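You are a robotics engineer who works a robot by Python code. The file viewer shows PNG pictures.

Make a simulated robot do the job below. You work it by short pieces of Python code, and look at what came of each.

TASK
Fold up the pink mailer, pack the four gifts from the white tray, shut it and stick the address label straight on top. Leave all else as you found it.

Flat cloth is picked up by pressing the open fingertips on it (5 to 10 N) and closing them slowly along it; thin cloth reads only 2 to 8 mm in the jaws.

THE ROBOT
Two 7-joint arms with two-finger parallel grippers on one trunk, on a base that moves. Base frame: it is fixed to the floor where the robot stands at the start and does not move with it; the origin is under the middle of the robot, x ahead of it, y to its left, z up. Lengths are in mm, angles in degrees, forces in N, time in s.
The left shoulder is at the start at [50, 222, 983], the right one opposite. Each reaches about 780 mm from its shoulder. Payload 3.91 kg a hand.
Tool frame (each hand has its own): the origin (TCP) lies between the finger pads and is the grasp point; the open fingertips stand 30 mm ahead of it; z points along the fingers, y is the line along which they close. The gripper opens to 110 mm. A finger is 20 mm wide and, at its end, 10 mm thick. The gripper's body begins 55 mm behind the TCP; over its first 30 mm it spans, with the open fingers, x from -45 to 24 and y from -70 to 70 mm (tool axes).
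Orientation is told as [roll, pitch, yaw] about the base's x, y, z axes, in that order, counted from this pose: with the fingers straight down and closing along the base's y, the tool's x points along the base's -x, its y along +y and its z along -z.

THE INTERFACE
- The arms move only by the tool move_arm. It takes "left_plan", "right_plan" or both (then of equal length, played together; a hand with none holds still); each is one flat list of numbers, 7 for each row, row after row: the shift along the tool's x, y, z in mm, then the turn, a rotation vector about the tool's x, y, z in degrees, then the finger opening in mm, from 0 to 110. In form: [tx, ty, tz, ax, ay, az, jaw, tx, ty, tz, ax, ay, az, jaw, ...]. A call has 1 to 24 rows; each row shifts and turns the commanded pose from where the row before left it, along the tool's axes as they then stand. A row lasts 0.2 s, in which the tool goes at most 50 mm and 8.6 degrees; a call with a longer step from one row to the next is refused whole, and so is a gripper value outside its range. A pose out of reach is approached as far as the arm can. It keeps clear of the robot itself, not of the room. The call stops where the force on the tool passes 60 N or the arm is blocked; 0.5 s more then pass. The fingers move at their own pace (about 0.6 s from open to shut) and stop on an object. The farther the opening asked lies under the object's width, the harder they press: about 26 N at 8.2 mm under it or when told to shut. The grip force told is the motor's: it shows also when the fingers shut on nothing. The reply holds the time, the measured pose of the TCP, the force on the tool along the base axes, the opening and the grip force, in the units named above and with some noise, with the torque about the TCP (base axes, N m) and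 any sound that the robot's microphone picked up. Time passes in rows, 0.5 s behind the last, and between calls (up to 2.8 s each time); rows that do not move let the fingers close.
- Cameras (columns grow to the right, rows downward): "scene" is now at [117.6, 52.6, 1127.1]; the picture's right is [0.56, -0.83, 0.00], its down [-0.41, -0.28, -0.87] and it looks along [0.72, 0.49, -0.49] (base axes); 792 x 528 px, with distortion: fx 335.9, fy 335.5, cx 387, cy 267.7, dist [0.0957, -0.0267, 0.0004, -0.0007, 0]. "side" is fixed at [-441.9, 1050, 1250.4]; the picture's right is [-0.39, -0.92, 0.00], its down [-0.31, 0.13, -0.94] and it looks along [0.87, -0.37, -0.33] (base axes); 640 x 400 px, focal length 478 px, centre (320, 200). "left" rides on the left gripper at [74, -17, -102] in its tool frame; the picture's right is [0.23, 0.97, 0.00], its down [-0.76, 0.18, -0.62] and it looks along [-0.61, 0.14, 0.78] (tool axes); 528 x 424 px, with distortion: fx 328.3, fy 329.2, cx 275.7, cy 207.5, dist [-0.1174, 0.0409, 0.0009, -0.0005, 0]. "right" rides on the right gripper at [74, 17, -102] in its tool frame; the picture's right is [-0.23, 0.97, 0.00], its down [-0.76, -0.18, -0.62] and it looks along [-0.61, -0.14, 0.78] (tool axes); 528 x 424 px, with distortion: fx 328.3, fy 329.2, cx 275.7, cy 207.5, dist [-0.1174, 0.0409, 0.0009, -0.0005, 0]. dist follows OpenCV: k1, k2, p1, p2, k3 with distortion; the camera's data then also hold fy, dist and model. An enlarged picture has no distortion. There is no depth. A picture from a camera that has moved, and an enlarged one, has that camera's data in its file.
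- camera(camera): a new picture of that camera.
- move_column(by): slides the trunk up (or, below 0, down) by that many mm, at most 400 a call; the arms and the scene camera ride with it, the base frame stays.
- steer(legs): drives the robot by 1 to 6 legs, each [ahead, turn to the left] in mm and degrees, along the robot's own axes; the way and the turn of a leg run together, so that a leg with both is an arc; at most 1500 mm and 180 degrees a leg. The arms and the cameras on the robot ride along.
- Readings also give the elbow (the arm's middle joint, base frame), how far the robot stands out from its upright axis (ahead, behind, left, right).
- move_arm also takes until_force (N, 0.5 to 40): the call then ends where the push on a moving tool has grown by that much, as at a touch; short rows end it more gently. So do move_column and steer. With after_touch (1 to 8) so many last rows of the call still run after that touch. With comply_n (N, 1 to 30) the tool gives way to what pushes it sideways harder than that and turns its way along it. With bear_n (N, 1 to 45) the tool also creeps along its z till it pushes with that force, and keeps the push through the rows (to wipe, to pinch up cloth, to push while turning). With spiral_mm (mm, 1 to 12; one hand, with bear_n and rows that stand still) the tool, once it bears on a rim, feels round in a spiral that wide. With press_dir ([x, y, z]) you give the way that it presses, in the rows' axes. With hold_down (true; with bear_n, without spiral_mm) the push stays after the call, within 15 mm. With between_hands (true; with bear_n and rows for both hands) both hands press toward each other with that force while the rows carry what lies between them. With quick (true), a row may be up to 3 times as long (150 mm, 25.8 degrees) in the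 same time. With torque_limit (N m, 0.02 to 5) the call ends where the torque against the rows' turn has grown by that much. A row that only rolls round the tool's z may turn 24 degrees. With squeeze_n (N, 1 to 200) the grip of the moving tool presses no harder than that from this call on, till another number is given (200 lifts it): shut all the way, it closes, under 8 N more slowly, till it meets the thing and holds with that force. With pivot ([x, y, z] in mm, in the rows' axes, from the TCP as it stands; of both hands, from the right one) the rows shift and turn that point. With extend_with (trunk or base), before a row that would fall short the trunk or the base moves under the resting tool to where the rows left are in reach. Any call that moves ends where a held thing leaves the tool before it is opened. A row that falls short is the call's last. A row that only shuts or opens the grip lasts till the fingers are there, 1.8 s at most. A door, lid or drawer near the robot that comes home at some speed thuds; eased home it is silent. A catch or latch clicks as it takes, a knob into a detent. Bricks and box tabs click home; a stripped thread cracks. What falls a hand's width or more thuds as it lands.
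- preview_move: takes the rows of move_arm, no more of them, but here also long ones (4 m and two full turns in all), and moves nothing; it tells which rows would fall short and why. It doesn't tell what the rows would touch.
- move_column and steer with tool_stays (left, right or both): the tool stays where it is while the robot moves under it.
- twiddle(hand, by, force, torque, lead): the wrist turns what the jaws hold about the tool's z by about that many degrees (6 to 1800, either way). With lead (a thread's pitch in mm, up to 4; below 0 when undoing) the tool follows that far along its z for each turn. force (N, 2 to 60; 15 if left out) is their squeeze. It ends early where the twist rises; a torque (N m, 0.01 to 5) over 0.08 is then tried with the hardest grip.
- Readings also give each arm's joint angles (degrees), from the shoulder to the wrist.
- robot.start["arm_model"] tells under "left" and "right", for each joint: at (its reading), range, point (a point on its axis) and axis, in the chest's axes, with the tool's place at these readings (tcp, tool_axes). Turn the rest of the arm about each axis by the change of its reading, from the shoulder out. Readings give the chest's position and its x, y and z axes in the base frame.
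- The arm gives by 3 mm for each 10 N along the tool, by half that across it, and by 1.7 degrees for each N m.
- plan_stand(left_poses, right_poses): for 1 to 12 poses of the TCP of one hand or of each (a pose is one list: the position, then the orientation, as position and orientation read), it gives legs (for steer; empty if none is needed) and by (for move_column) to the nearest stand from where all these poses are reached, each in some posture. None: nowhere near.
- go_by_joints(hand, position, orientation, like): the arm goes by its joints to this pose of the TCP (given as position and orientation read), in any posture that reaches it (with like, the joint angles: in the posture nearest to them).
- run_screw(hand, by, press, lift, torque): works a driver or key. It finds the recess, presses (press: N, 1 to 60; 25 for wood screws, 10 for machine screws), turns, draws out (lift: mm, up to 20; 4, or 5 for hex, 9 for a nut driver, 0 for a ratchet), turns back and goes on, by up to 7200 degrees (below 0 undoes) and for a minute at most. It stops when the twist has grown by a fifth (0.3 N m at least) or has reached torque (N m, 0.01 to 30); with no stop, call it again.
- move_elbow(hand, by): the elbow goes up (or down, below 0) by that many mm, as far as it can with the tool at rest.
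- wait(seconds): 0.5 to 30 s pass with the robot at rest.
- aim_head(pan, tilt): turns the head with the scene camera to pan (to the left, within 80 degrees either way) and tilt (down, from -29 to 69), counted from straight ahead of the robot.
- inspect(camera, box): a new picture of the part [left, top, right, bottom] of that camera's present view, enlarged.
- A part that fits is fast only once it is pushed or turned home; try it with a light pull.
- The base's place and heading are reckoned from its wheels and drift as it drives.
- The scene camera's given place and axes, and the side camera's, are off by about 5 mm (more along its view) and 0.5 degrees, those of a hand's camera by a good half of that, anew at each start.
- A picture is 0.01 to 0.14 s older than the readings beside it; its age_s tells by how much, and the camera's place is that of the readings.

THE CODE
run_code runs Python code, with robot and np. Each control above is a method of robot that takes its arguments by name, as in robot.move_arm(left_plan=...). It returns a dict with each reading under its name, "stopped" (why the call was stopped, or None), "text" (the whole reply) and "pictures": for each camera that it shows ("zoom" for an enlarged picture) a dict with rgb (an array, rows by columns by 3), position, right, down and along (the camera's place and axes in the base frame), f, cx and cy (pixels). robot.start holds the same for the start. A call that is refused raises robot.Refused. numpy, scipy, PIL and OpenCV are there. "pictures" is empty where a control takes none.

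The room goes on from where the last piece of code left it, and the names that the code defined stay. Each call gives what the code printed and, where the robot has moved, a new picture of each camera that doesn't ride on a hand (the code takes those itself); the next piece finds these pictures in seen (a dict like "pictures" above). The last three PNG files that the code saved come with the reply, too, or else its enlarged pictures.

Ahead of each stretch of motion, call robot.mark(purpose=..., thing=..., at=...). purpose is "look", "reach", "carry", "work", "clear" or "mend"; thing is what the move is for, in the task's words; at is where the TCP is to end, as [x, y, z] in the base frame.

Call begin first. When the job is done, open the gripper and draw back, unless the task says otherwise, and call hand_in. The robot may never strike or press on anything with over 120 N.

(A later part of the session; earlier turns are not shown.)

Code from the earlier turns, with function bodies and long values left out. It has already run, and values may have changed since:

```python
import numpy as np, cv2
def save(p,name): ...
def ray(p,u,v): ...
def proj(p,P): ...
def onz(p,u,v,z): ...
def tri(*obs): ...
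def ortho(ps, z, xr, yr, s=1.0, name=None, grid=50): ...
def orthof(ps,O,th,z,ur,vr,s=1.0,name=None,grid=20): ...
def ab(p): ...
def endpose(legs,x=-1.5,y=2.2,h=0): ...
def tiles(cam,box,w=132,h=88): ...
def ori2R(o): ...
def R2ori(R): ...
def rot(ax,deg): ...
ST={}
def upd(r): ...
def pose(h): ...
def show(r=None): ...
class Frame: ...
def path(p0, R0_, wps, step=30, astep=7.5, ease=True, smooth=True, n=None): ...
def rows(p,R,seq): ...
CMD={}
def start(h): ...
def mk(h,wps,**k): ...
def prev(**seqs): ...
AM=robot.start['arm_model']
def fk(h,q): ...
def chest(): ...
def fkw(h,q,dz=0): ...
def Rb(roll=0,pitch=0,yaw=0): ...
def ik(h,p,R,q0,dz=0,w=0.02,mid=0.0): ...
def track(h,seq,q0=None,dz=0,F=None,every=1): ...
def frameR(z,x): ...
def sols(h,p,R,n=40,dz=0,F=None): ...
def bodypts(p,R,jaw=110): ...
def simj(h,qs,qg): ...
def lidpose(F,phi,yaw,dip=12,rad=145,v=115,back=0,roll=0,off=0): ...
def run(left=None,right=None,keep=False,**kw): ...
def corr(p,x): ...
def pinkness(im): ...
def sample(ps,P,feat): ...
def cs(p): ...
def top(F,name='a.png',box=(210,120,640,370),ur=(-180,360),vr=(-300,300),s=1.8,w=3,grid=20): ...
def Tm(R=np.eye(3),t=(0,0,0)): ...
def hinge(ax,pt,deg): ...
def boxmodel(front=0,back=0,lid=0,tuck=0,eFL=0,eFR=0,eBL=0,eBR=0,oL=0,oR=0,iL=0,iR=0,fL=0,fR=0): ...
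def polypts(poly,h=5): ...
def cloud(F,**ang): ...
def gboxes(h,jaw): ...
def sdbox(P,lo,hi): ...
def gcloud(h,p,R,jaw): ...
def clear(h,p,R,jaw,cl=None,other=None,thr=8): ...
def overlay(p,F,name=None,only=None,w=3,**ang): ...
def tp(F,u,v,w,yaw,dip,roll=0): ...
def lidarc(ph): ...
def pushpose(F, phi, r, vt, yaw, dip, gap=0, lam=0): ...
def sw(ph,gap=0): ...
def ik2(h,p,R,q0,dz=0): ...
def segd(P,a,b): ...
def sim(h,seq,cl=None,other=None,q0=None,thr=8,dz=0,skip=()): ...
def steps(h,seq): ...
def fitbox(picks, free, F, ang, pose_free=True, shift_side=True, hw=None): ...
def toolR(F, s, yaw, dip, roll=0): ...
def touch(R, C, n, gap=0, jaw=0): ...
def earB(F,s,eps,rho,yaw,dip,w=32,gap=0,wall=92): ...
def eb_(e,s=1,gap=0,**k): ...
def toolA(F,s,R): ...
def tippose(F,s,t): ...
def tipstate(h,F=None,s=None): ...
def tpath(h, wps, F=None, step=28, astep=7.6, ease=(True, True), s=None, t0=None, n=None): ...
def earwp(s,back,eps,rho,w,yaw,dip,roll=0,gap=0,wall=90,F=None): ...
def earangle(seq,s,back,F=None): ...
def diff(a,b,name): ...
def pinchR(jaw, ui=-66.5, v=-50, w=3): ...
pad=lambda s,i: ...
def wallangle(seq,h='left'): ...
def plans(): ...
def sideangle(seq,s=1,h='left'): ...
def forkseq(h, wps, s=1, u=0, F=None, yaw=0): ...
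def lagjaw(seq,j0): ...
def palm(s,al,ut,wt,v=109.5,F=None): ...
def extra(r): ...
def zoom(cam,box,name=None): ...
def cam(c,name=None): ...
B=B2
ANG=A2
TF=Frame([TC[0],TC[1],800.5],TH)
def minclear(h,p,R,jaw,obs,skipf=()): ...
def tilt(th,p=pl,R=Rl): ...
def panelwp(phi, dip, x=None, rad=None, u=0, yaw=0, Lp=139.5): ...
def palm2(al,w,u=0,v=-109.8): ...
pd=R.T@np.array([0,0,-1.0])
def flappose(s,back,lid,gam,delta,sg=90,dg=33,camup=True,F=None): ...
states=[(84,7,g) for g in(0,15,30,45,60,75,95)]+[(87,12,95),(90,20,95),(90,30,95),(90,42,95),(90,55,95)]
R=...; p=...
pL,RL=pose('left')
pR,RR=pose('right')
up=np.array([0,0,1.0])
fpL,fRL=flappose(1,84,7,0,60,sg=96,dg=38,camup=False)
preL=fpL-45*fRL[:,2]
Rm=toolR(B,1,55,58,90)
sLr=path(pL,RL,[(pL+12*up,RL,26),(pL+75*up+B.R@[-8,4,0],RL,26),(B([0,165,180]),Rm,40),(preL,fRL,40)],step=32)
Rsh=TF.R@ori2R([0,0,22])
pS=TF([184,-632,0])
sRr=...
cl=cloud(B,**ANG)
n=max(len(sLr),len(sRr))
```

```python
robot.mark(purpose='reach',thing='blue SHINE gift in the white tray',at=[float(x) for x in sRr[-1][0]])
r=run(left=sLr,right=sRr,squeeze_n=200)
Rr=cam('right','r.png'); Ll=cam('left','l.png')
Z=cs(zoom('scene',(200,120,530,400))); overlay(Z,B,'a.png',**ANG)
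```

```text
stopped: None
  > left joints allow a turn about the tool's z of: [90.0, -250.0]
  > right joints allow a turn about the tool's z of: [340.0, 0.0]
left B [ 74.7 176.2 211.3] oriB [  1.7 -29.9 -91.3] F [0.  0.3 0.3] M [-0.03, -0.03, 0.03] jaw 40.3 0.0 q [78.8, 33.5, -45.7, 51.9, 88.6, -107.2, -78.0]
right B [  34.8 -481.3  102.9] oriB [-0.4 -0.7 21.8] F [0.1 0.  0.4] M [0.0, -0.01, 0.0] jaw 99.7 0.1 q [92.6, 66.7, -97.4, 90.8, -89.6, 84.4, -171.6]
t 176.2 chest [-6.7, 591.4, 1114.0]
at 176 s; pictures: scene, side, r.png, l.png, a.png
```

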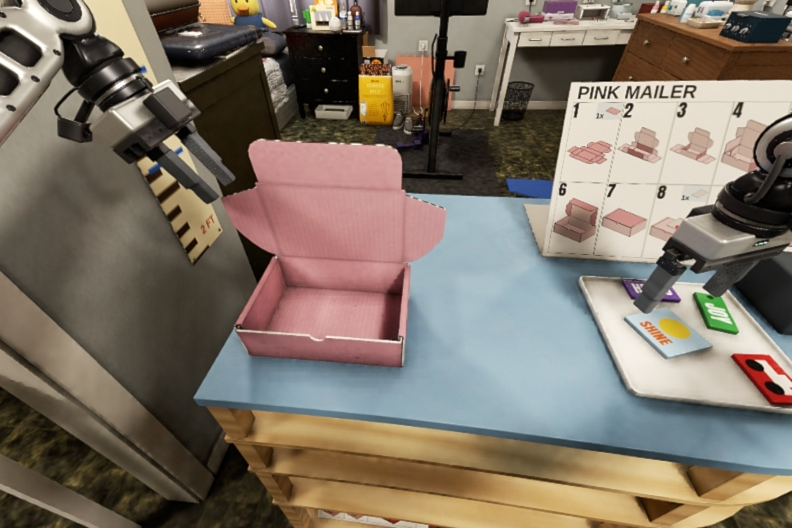

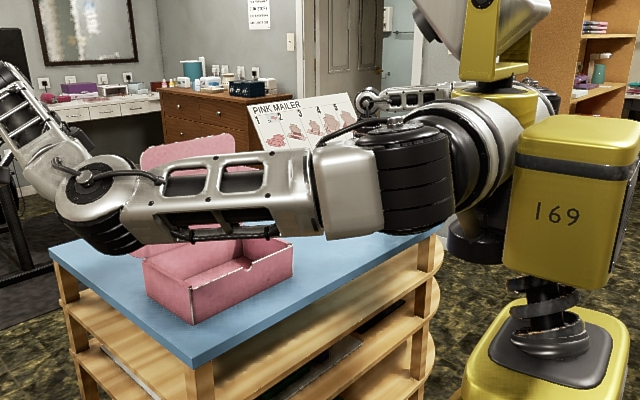

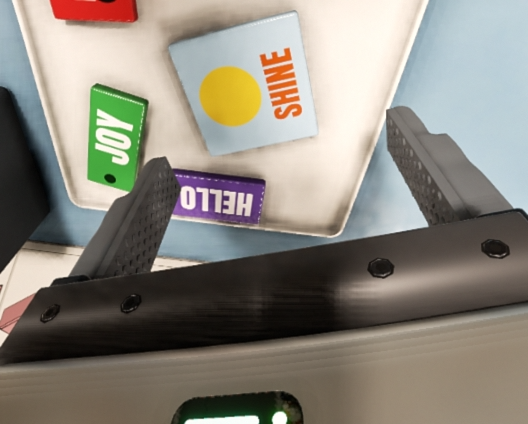

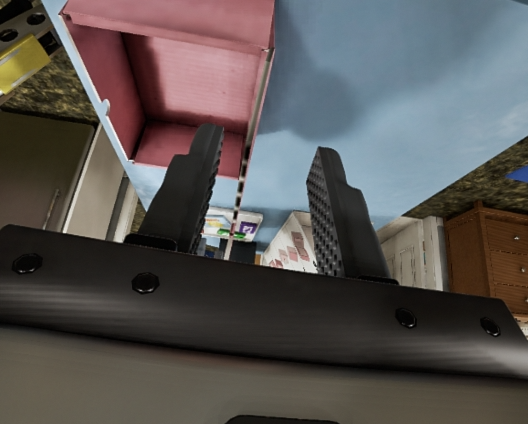

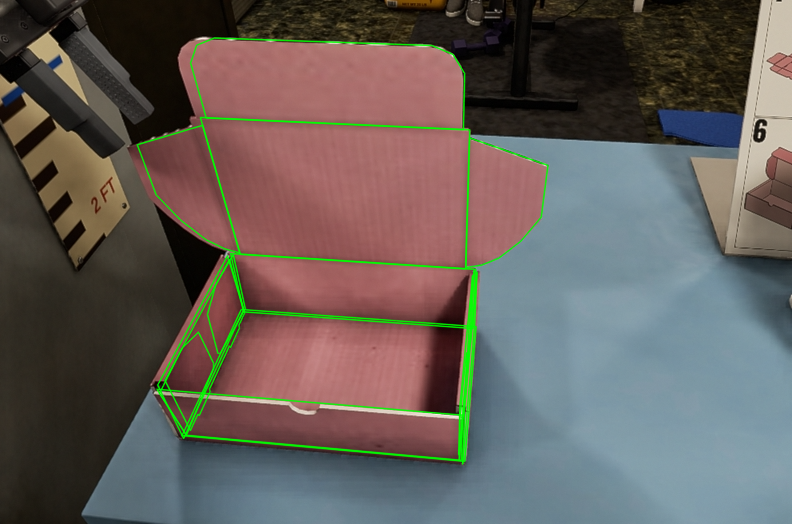

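```python
Zg=cs(zoom('scene',(600,270,792,398),'a.png'))
Hg=zoom('right',(140,0,340,160),'b.png')
Hg2=zoom('right',(40,60,280,252),'c.png')
```

```text
at 176 s; pictures: a.png, b.png, c.png
```

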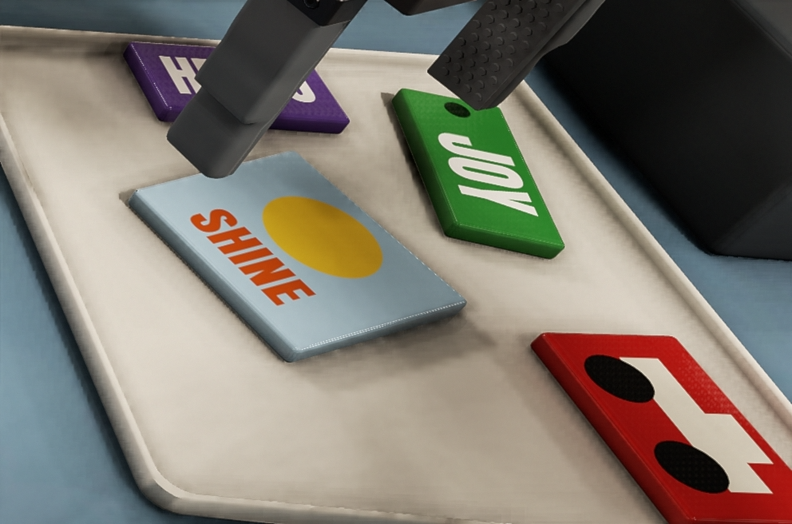

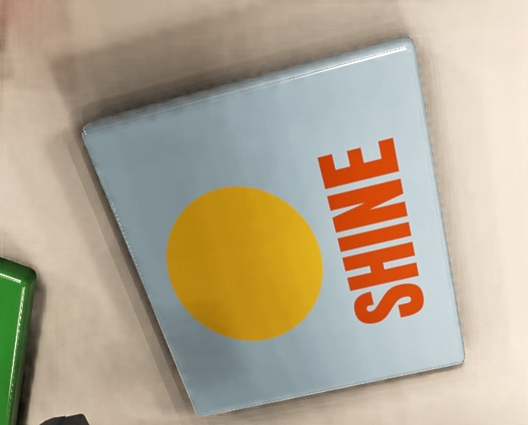

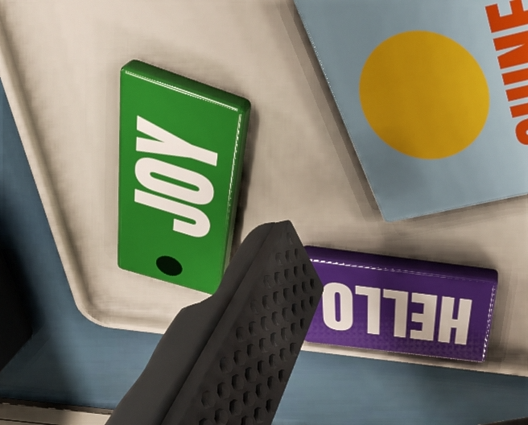

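```python
def T2(a,b): X,e=tri(a,b); return B.inv(X).round(1),e
print('SHINE')
for a,b in[((131,193),(465,362)),((297,151),(197,416)),((467,301),(83,131)),((292,353),(412,44))]: print(T2((Zg,*a),(Hg,*b)))
print('sun',T2((Zg,323,237),(Hg,245,263)))
print('JOY')
for a,b in[((565,246),(121,68)),((452,226),(247,106)),((398,88),(219,294))]: print(T2((Zg,*a),(Hg2,*b)))
print('dot',T2((Zg,458,109),(Hg2,169,265)))
print('HELLO')
for a,b in[((129,42),(487,362)),((167,109),(497,281))]: print(T2((Zg,*a),(Hg2,*b)))
# bottom corners
print('bottoms',T2((Zg,292,363),(Hg,412,37)),T2((Zg,556,260),(Hg2,130,59)),T2((Zg,447,237),(Hg2,250,98)))
```

```text
SHINE
(array([  54.1, -449.6,    5.1]), [0.9, 0.9])
(array([  80.3, -519.8,    7.7]), [0.9, 0.9])
(array([  11.1, -545.5,    8.9]), [1.4, 1.4])
(array([ -15.3, -477.1,    5.5]), [1.4, 1.4])
sun (array([  35.4, -508.7,    8.9]), [1.6, 1.6])
JOY
(array([  40.4, -594.3,    8.9]), [1.4, 1.4])
(array([  47.7, -561. ,    6.5]), [1.6, 1.6])
(array([ 123.3, -580.2,    4. ]), [1.5, 1.5])
dot (array([ 109.7, -594.1,    7.6]), [1.3, 1.3])
HELLO
(array([ 138. , -478.8,    7.3]), [0.8, 0.8])
(array([  99.6, -479.7,    6.5]), [1.1, 1.1])
bottoms (array([ -16.6, -477.5,    2.5]), [0.8, 0.8]) (array([  40.2, -595.4,    1.4]), [1.1, 1.1]) (array([  47.3, -561.9,    0.9]), [1.4, 1.4])
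at 176 s; pictures: none, as the robot has not moved
```

```python
def quad(p,pts,w):
    P=np.array([B.inv(onz(p,*q,800.5+w)) for q in pts])[:,:2]; c=P.mean(0)
    e=[P[(i+1)%4]-P[i] for i in range(4)]
    print('centre',c.round(1),'sides',[round(float(np.linalg.norm(x)),1) for x in e],'dirs',[round(float(np.degrees(np.arctan2(x[1],x[0]))),1) for x in e]); return P
for w in(7,10):
    quad(Hg,[(465,362),(197,416),(83,131),(412,44)],w); quad(Zg,[(131,193),(297,151),(467,301),(292,353)],w)
    quad(Hg2,[(121,68),(247,106),(219,294),(118,268)],w)
im=orthof([Rr],B.o,B.th,800.5+8,(-80,220),(-700,-380),2.2,'a.png',20)
```

```text
centre [  31.5 -498.9] sides [75.0, 74.1, 74.0, 74.3] dirs [-68.6, -158.9, 111.5, 21.9]
centre [  33.6 -497.6] sides [77.8, 73.1, 77.0, 73.7] dirs [-68.4, -159.1, 112.0, 21.6]
centre [  79.5 -587.4] sides [35.2, 75.0, 34.4, 74.5] dirs [80.3, -13.4, -100.6, 167.2]
centre [  30.4 -498.8] sides [73.9, 73.0, 72.9, 73.2] dirs [-68.6, -158.9, 111.5, 21.9]
centre [  31. -495.] sides [77.3, 72.6, 76.4, 73.2] dirs [-68.4, -159.1, 112.0, 21.6]
centre [  77.6 -585.9] sides [34.6, 73.9, 33.8, 73.3] dirs [80.3, -13.4, -100.6, 167.2]
at 176 s; pictures: a.png
```

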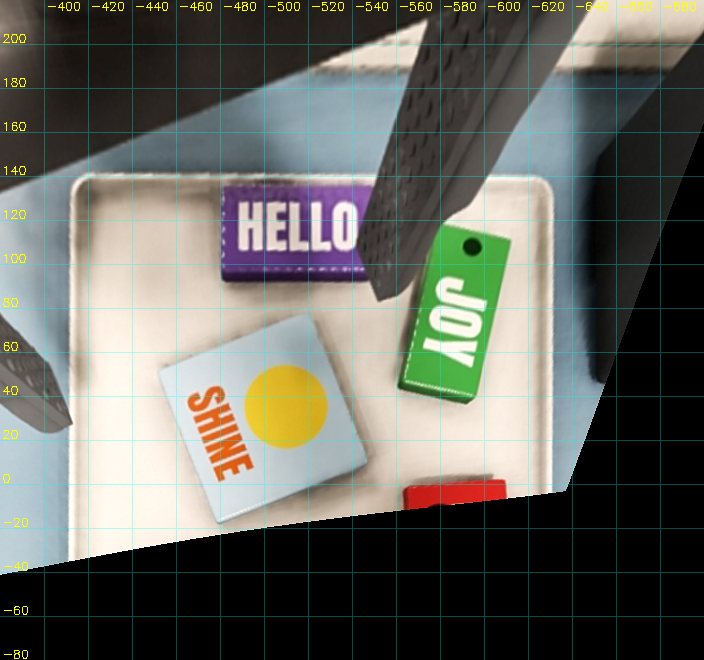

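```python
def vpose(u,v,wt,yaw,F=None): 
    F=F or B; return F([u,v,wt+30]),F.R@ori2R([0,0,yaw])
gS=(19.8,-503.1,21.5)
s=mk('right',[(*vpose(gS[0],gS[1],40,gS[2]),87),(*vpose(gS[0],gS[1],11,gS[2]),87)],step=26)
prev(right=s+[(*vpose(gS[0],gS[1],0,gS[2]),87)])
robot.mark(purpose='reach',thing='blue SHINE gift in the white tray',at=[float(x) for x in vpose(gS[0],gS[1],3,gS[2])[0]])
r=run(right=s,keep=True)
Rr=cam('right','r.png')
```

```text
{'right': 5} right hand would fall short: row 3 (row 3: joint 7 at its end (1 is at the shoulder); short by 20.0 mm and 1.0 degrees; another posture of the arm reaches the last pose; with extend_with the robot looks for a place from which the rows are in reach)
stopped: None
  > right joints allow a turn about the tool's z of: [340.0, 0.0]
left B [ 74.7 176.  211. ] oriB [  1.7 -29.9 -91.1] F [ 0.   0.3 -0.7] M [0.01, 0.0, 0.01] jaw 40.3 0.1 q [78.7, 33.7, -46.0, 52.3, 88.9, -106.8, -77.7]
right B [  17.3 -500.6   41. ] oriB [-0.3 -0.1 20.7] F [-0.9  0.6  0. ] M [-0.02, 0.0, -0.04] jaw 86.6 0.0 q [94.5, 68.6, -111.7, 91.3, -89.1, 72.4, -172.4]
t 177.6 chest [-6.7, 591.4, 1114.5]
at 178 s; pictures: scene, side, r.png
```

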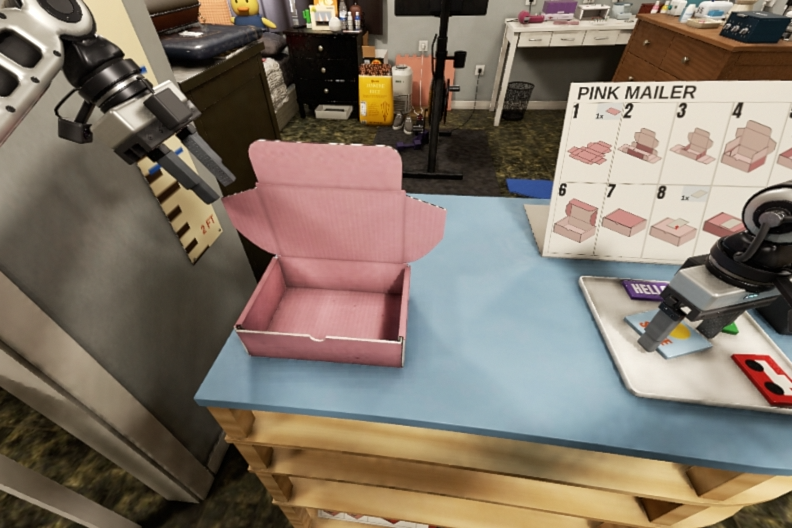

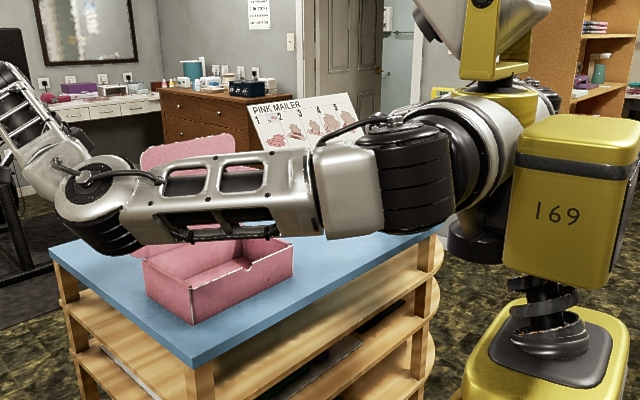

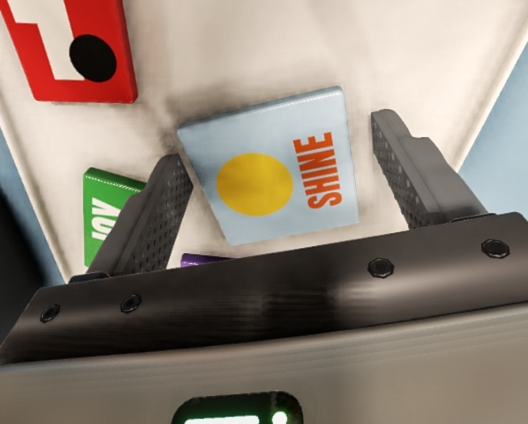

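```python
CMD.clear()
H2=zoom('right',(150,60,400,260),'b.png')
for w in(8,10): quad(Rr,[(359,223),(231,246),(178,128),(342,90)],w)
s=[(*vpose(19.8,-502.8,8,18),87),(*vpose(19.8,-502.8,4,18),87),(*vpose(19.8,-502.8,0,18),87)]
prev(right=s)
```

```text
centre [  32.8 -497.6] sides [73.7, 75.8, 72.7, 75.0] dirs [-68.2, -159.0, 111.2, 21.7]
centre [  31.4 -497.7] sides [72.6, 74.7, 71.6, 73.9] dirs [-68.2, -159.0, 111.2, 21.7]
{'right': 3} every row is in reach
at 178 s; pictures: scene, side, b.png
```

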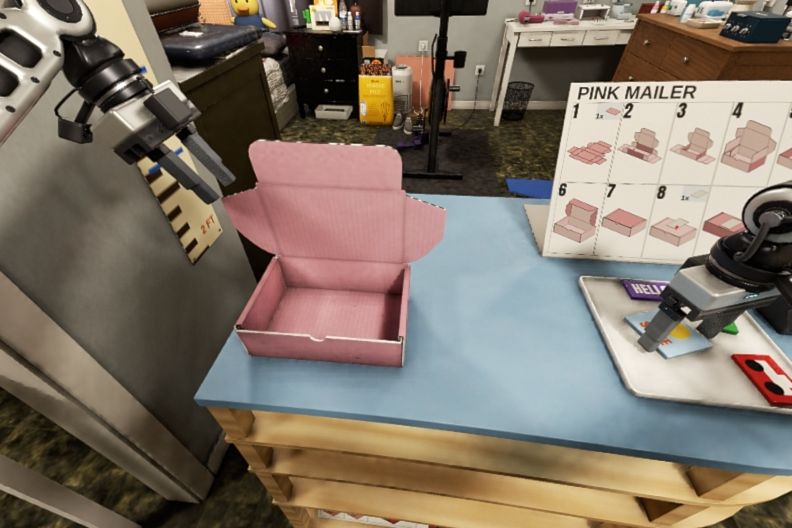

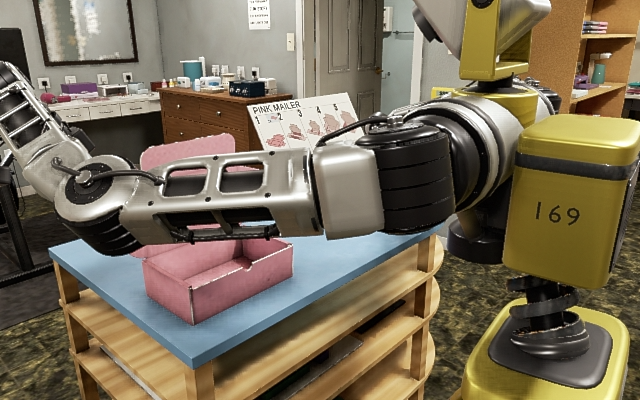

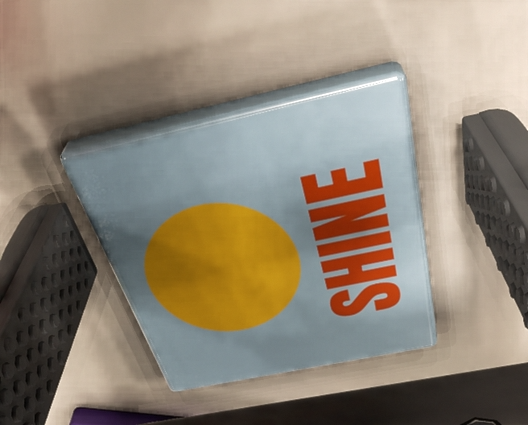

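```python
s=[(*vpose(18.8,-501.5,8,18),87),(*vpose(18.8,-501.5,4,18),87),(*vpose(18.8,-501.5,0,18),87),(*vpose(18.8,-501.5,-3,18),87),(*vpose(18.8,-501.5,-1.5,18),87)]
r=run(right=s,until_force=2.5,after_touch=1)
print(r['text'].split('\n')[-3:])
Rr=cam('right','r.png')
```

```text
stopped: None
  > right joints allow a turn about the tool's z of: [340.0, 0.0]
  > a touch in row 4; it went on from row 5
left B [ 74.7 176.  211. ] oriB [  1.7 -29.9 -91.1] F [-0.1 -0.8  0.2] M [0.01, 0.01, 0.0] jaw 40.3 0.1 q [78.7, 33.7, -46.0, 52.3, 88.9, -106.8, -77.7]
right B [  21.4 -500.9   34.5] oriB [ 0.1  0.3 18.8] F [ 0.5 -0.1  0.4] M [-0.02, -0.06, -0.02] jaw 86.6 0.0 q [93.3, 67.5, -111.5, 89.4, -88.4, 71.9, -171.2]
t 179.4 chest [-6.7, 591.4, 1114.5]
['chest position: [-6.7, 591.4, 1114.5]', 'chest axes: [[0.8626, 0.5059, 0.0], [-0.5059, 0.8626, 0.0], [0.0, 0.0, 1.0]]', 'head pan, tilt: [0.0, 41.9]']
at 179 s; pictures: scene, side, r.png
```

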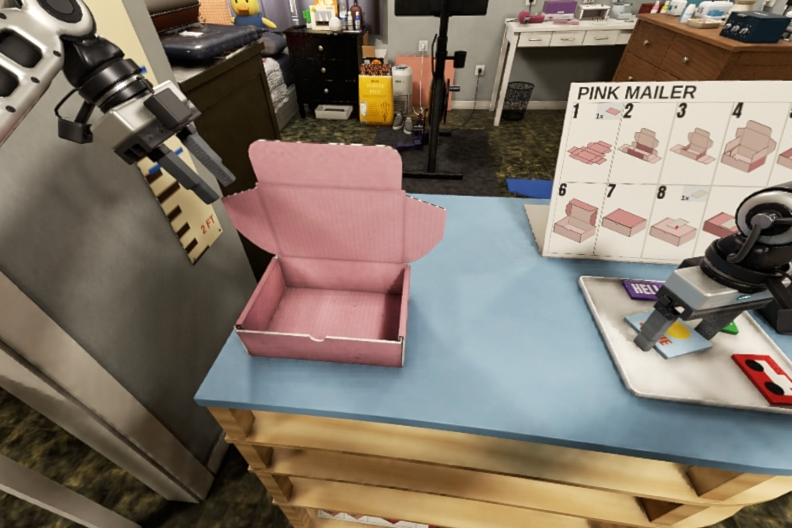

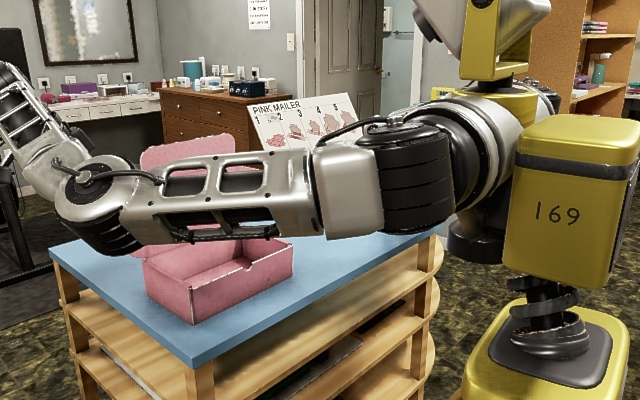

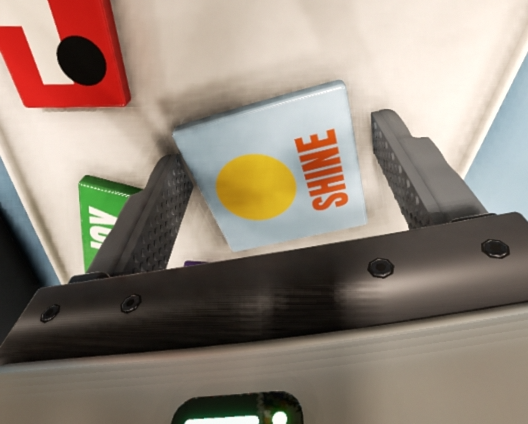

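```python
p,R=pose('right')
r=run(right=[(p-[0,0,0.5],R,0)],squeeze_n=15,keep=True)
Rr=cam('right','r.png')
quad(Rr,[(363,226),(234,250),(178,131),(343,85)],9.5)
```

```text
stopped: None
  > right joints allow a turn about the tool's z of: [340.0, 0.0]
left B [ 74.7 176.  210.9] oriB [  1.7 -29.9 -91.1] F [ 0.5 -0.2  0. ] M [0.0, 0.02, -0.01] jaw 40.3 0.0 q [78.7, 33.7, -46.0, 52.3, 88.9, -106.8, -77.7]
right B [  21.4 -500.9   34. ] oriB [ 0.2  0.3 18.8] F [-0.5 -0.1 -0.5] M [0.01, 0.0, 0.01] jaw 74.4 15.4 q [93.2, 67.5, -111.4, 89.4, -88.4, 71.8, -171.2]
t 180.6 chest [-6.7, 591.4, 1114.5]
centre [  30.7 -496.6] sides [70.2, 72.7, 69.7, 74.7] dirs [-70.1, -159.9, 111.5, 20.5]
at 181 s; pictures: scene, side, r.png
```

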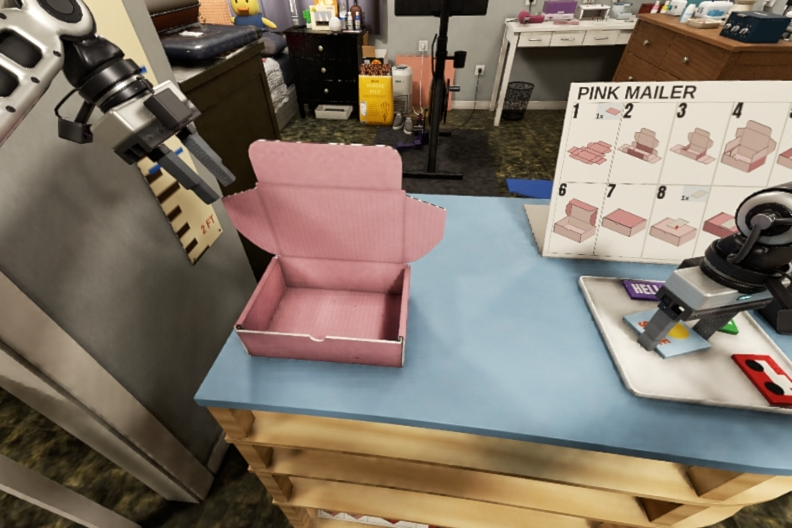

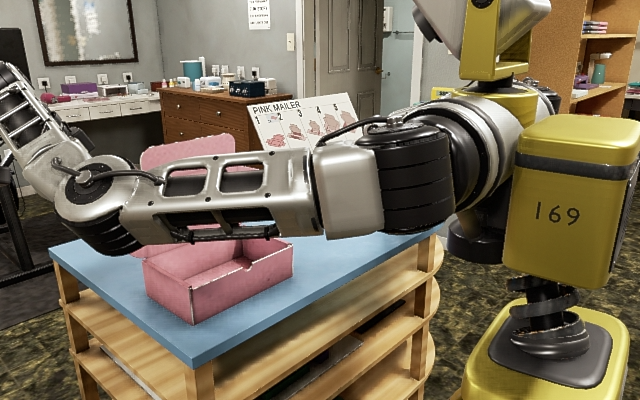

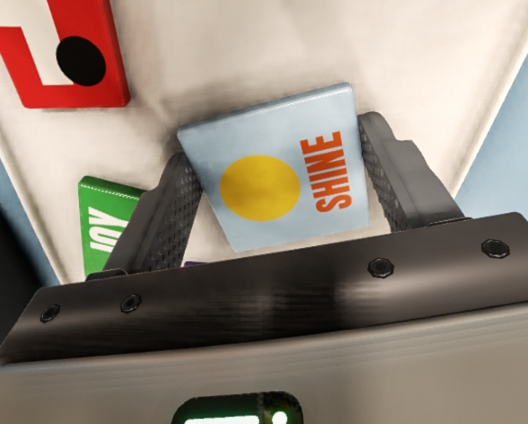

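```python
p,R=start('right')
s=mk('right',[(p+[0,0,30],R,0),(*vpose(12,-400,85,12),0),(*vpose(0,-200,105,3),0),(*vpose(4,-10,98,0),0),(*vpose(10,40,62,0),0),(*vpose(11,42,30,0),0),(*vpose(11,42,7,0),0)],step=42)
cl=cloud(B,**ANG); pL,RL=pose('left')
s2=[(a,b,75) for a,b,_ in s]
sim('right',s2,cl,other=('left',pL,RL,40),thr=7)
r=prev(right=s)
for x in s: print(B.inv(x[0]+30*x[1][:,2]).round(0),end=' ')
```

```text
r 0 ['j7=-171'] 
r 1 ['j7=-167'] 
r 14 ['j2=-19'] 
r 15 ['j2=-21'] 
r 16 ['base/f+ 4', 'j2=-22'] [  83.  -22. -101.   35.  -87.   80. -117.]
{'right': 17} every row is in reach
[  21. -501.   26.] [  20. -488.   53.] [  16. -446.   73.] [  12. -401.   85.] [   9. -362.   91.] [   6. -322.   97.] [   3. -281.  101.] [   1. -239.  104.] [  -0. -198.  105.] [  -0. -157.  105.] [  -0. -115.  104.] [  0. -73. 102.] [  2. -33. 100.] [ 5.  5. 94.] [10. 39. 67.] [11. 42. 27.] [11. 42.  7.]
at 181 s; pictures: scene, side
```

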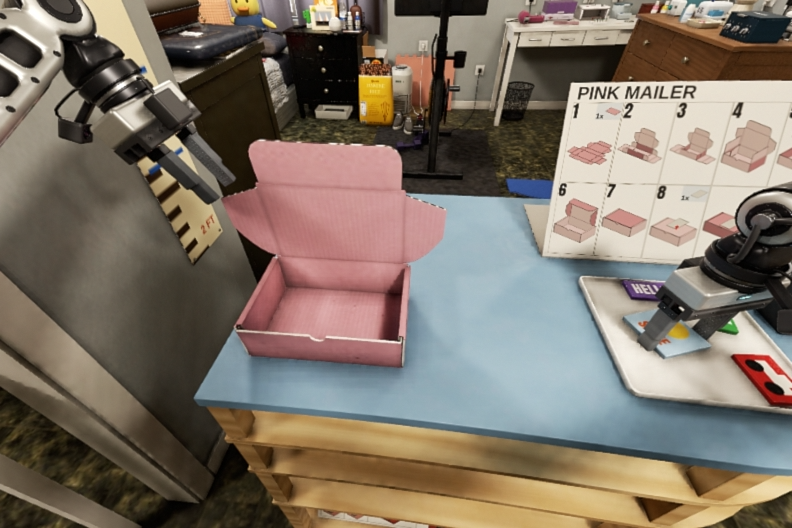

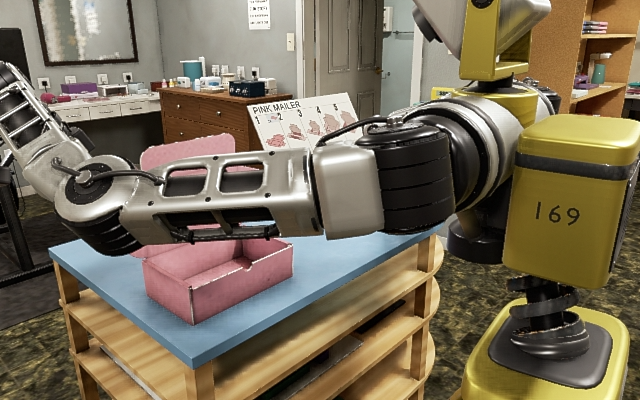

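```python
s=s[:-2]+[(*vpose(11,42,36,0),0),(*vpose(11,42,16,0),0),(*vpose(11,42,7,0),0)]
robot.mark(purpose='carry',thing='blue SHINE gift into the pink mailer',at=[float(x) for x in vpose(11,42,4,0)[0]])
r=run(right=s,keep=True)
Rr=cam('right'); overlay(Rr,B,'r.png',**ANG)
```

```text
stopped: None
  > right joints allow a turn about the tool's z of: [290.0, -50.0]
left B [ 74.7 175.9 211. ] oriB [  1.7 -29.9 -91.1] F [-0.6 -0.2  0.6] M [0.0, 0.02, 0.0] jaw 40.3 0.0 q [78.7, 33.7, -46.0, 52.3, 88.9, -106.8, -77.7]
right B [10.6 42.4 39. ] oriB [ 0.  -0.3 -0.1] F [-0.9 -0.3 -0.3] M [0.01, -0.02, 0.01] jaw 74.4 15.0 q [84.2, -22.0, -104.6, 34.6, -83.0, 78.5, -117.1]
t 184.7 chest [-8.2, 590.9, 1115.1]
at 185 s; pictures: scene, side, r.png
```

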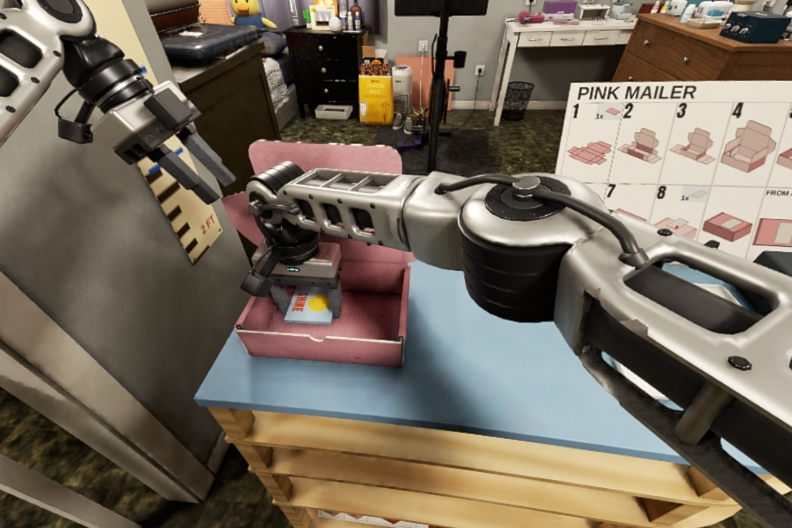

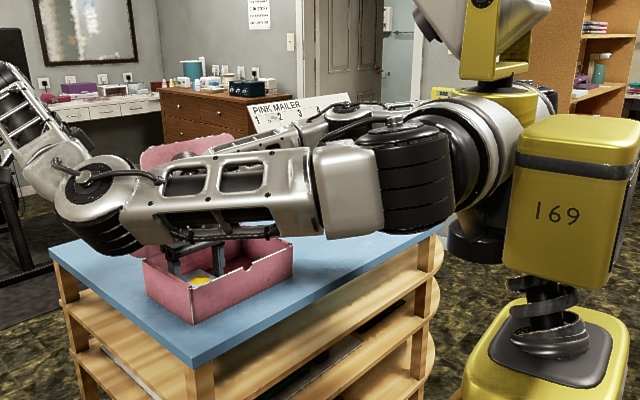

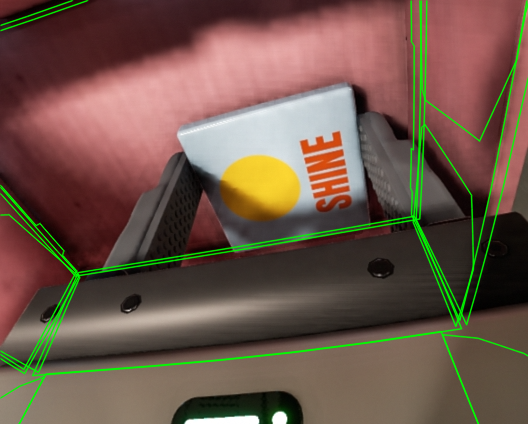

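```python
print([B.inv(onz(Zg,*q,809.5)).round(1) for q in[(129,42),(167,109),(349,121)]])
robot.mark(purpose='carry',thing='blue SHINE gift into the pink mailer',at=[float(x) for x in vpose(11,42,4,0)[0]])
r=run(right=[(*vpose(11,42,2.7,0),0),(*vpose(11,42,2.7,0),0),(*vpose(11,42,2.7,0),82)],keep=True)
p,R=start('right')
s=mk('right',[(p+[0,0,35],R,82),(*vpose(6,30,75,0),82),(*vpose(0,-30,98,0),82),(*vpose(3,-230,102,0),82),(*vpose(80,-440,85,0),82),(*vpose(116,-516,45,0),82)],step=46)
sim('right',s,cl,other=('left',pL,RL,40),thr=7)
r=prev(right=s)
```

```text
[array([ 137.2, -477.7,    9. ]), array([  98.5, -477.8,    9. ]), array([  98.8, -546.5,    9. ])]
stopped: None
  > right joints allow a turn about the tool's z of: [290.0, -50.0]
left B [ 74.8 175.9 210.9] oriB [  1.7 -29.9 -91.1] F [-0.1 -0.  -0.1] M [0.01, 0.03, 0.02] jaw 40.3 0.1 q [78.7, 33.7, -46.0, 52.3, 88.9, -106.8, -77.7]
right B [11.3 41.  33.6] oriB [ 0.  -0.2 -0. ] F [-0.5 -0.3  0. ] M [-0.01, 0.0, 0.01] jaw 81.7 0.0 q [83.6, -22.3, -104.8, 33.7, -83.1, 78.2, -117.7]
t 185.5 chest [-8.2, 590.9, 1115.1]
r 0 ['iL/F+ 4', 'j2=-21'] 
r 1 ['j2=-17'] 
r 15 ['j7=-168'] [  89.   52.  -99.   58.  -85.   81. -168.]
{'right': 16} every row is in reach
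at 186 s; pictures: scene, side
```

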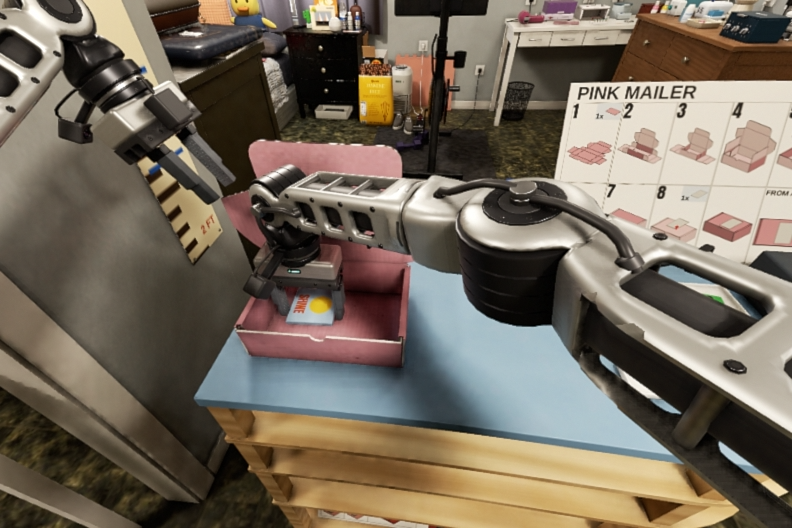

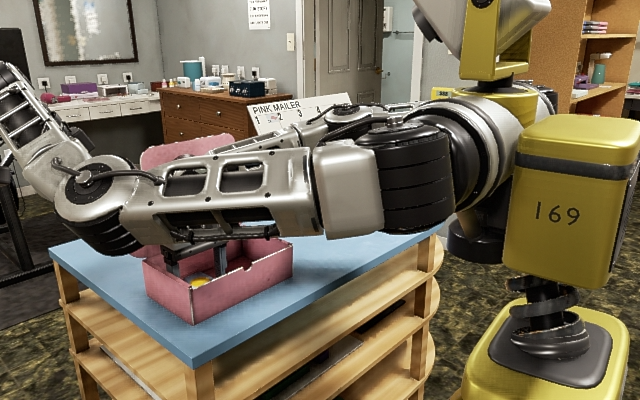

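```python
s=mk('right',[(p+[0,0,35],R,82),(*vpose(6,30,75,0),82),(*vpose(0,-30,98,0),82),(*vpose(3,-230,102,0),82),(*vpose(80,-440,85,-1),82),(*vpose(116,-514,40,-1),82)],step=46)
r=robot.preview_move(right_plan=rows(*start('right'),s+[(*vpose(116,-514,20,-1),82),(*vpose(116,-514,4,-1),82)])); print(r['text'])
```

```text
every row is in reach
at 186 s; pictures: scene, side
```

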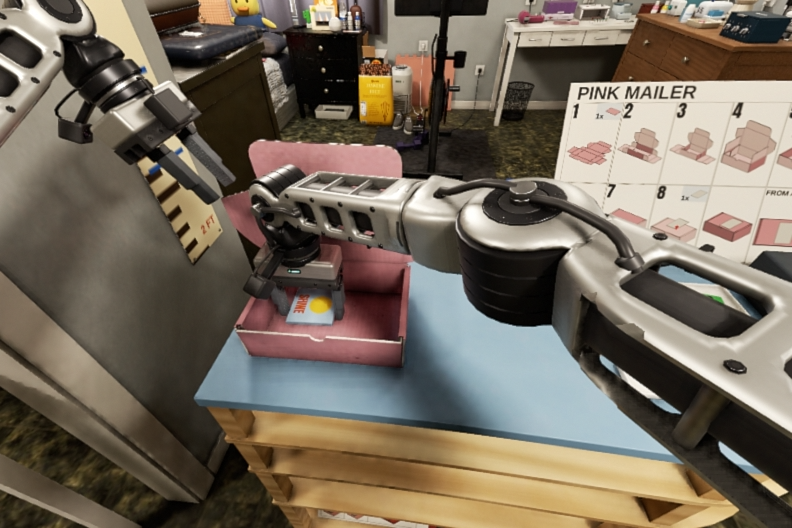

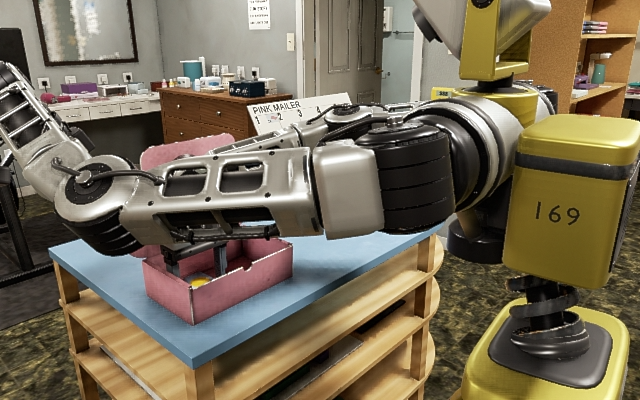

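```python
robot.mark(purpose='reach',thing='purple HELLO gift in the white tray',at=[float(x) for x in vpose(116,-514,4,-1)[0]])
r=run(right=s,keep=True)
Rr=cam('right','r.png')
im=orthof([Rr],B.o,B.th,800.5+9.5,(-20,180),(-660,-420),3,'a.png',20)
```

```text
stopped: None
  > right joints allow a turn about the tool's z of: [340.0, 0.0]
left B [ 74.9 175.8 211. ] oriB [  1.7 -29.9 -91.1] F [0.1 0.4 0. ] M [-0.02, 0.02, -0.03] jaw 40.3 0.1 q [78.9, 33.7, -46.0, 52.2, 88.9, -107.0, -77.6]
right B [ 115.1 -517.3   69.7] oriB [ 0.  -0.1 -1. ] F [-0.2  0.1  0.8] M [-0.02, 0.01, -0.02] jaw 81.7 0.1 q [92.5, 51.5, -106.6, 58.5, -80.8, 78.2, -167.0]
t 189.1 chest [-7.9, 590.0, 1112.6]
at 189 s; pictures: scene, side, r.png, a.png
```

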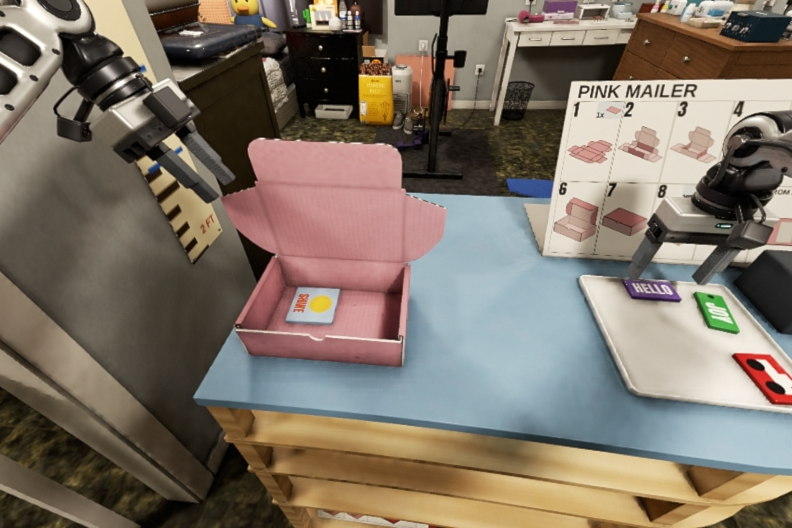

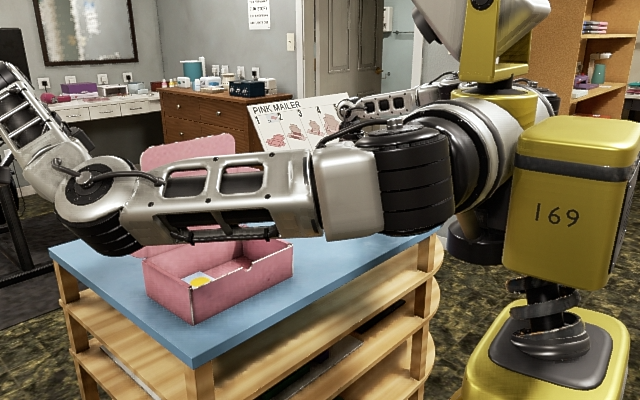

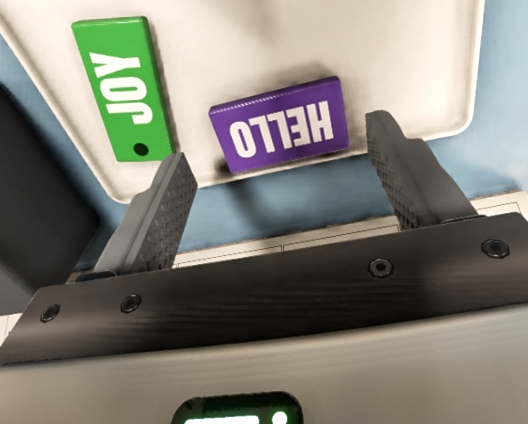

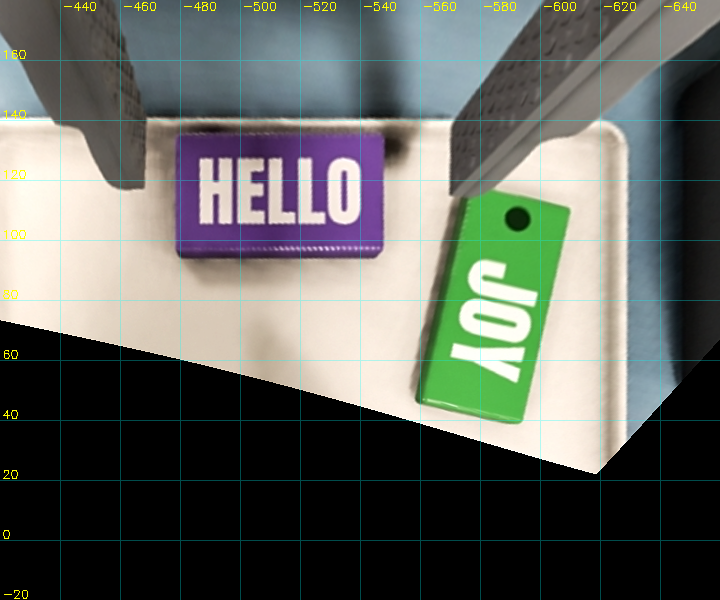

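```python
s=[(*vpose(116,-512.8,w,-0.5),82) for w in(28,14,7,4.2)]
r=run(right=s,keep=True)
pw=B.inv(pose('right')[0]); print(pw)
if pw[2]>35.0:
    s=[(*vpose(116,-512.8,4.2-(pw[2]-34.2),-0.5),82)]
else: s=[]
e=(s[-1] if s else (*CMD['right'],82))
r=run(right=s+[(e[0],e[1],0)],squeeze_n=15,keep=True)
Rr=cam('right','r.png')
```

```text
stopped: None
  > right joints allow a turn about the tool's z of: [340.0, 0.0]
left B [ 74.8 175.9 210.9] oriB [  1.7 -29.9 -91.1] F [-0.6 -0.9  0. ] M [0.03, 0.01, -0.02] jaw 40.3 0.0 q [78.9, 33.7, -46.0, 52.2, 88.9, -107.0, -77.7]
right B [ 114.8 -515.9   34.1] oriB [ 0.  -0.2 -0.4] F [-0.3 -0.2  0.1] M [-0.05, -0.02, -0.02] jaw 81.7 0.0 q [87.9, 50.2, -106.5, 56.7, -81.0, 73.9, -168.0]
t 190.1 chest [-8.1, 590.0, 1112.6]
[ 114.8 -515.9   34.1]
stopped: None
  > right joints allow a turn about the tool's z of: [340.0, 0.0]
left B [ 74.7 176.  210.9] oriB [  1.7 -29.9 -91.1] F [-0.2 -0.2  0.9] M [-0.01, 0.01, 0.01] jaw 40.3 0.1 q [78.9, 33.7, -46.0, 52.2, 88.9, -107.0, -77.7]
right B [ 114.7 -516.    34.2] oriB [ 0.  -0.2 -0.5] F [-0.7 -0.2 -0.4] M [0.05, 0.0, 0.01] jaw 69.2 15.3 q [87.9, 50.3, -106.5, 56.8, -81.0, 73.9, -168.0]
t 191.3 chest [-8.1, 590.0, 1112.6]
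at 191 s; pictures: scene, side, r.png
```

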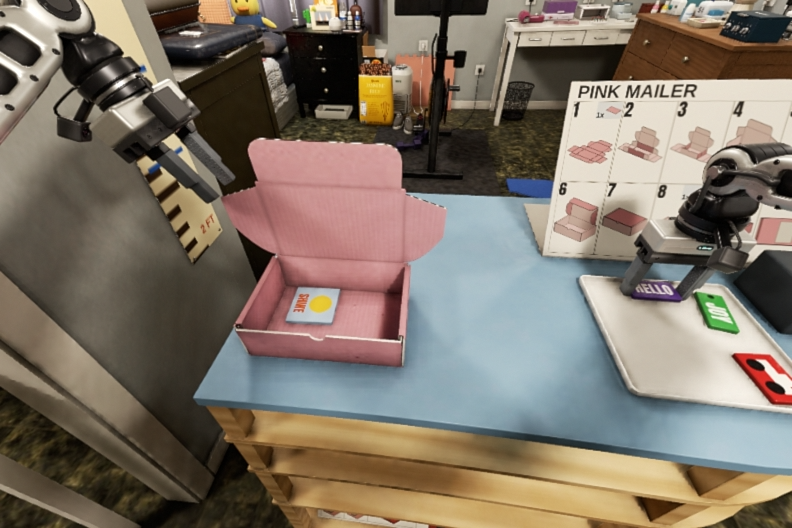

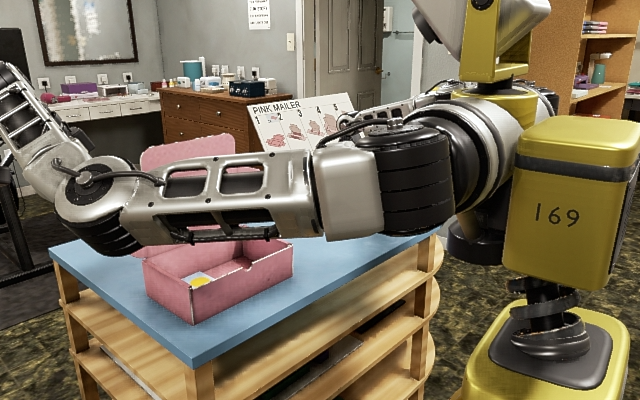

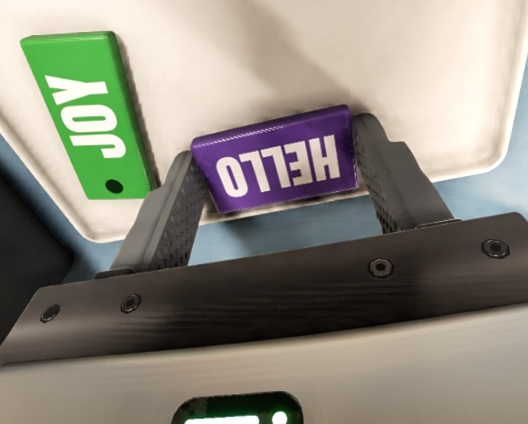

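```python
CMD.clear()
top(B,'a.png',box=(230,250,430,380),ur=(-100,100),vr=(-130,130),s=3,w=9.5)
p,R=start('right')
tu,tv=-40,42
s=mk('right',[(p+[0,0,30],R,0),(*vpose(70,-420,82,0),0),(*vpose(-10,-210,103,0),0),(*vpose(-28,-15,96,0),0),(*vpose(tu+2,tv-2,62,0),0),(*vpose(tu,tv,36,0),0)],step=44,ease=True)
s=s[:-1]+[(*vpose(tu,tv,w,0),0) for w in(34,16,7)]
sim('right',[(a,b,70) for a,b,_ in s],cl,other=('left',pL,RL,40),thr=7)
r=robot.preview_move(right_plan=rows(*start('right'),s+[(*vpose(tu,tv,3,0),0)])); print(r['text'],steps('right',s))
for x in s: print(B.inv(x[0]+30*x[1][:,2]).round(0),end=' ')
```

```text
r 0 ['j7=-168'] 
r 1 ['j7=-164'] 
r 16 ['j2=-15'] 
r 17 ['j2=-15'] 
r 18 ['base/f+ 4', 'j2=-16'] [  83.  -16.  -99.   55.  -91.   80. -103.]
every row is in reach (np.float64(48.472092445034804), np.float64(0.191637678967368))
[ 115. -516.   27.] [ 109. -504.   53.] [  90. -465.   71.] [  71. -422.   82.] [  55. -385.   88.] [  38. -347.   94.] [  22. -309.   98.] [   7. -270.  101.] [  -5. -230.  103.] [ -14. -191.  103.] [ -18. -150.  102.] [ -21. -107.  101.] [-23. -65.  99.] [-27. -25.  97.] [-33.  16.  86.] [-39.  41.  58.] [-40.  42.  34.] [-40.  42.  16.] [-40.  42.   7.]
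at 191 s; pictures: scene, side, a.png
```

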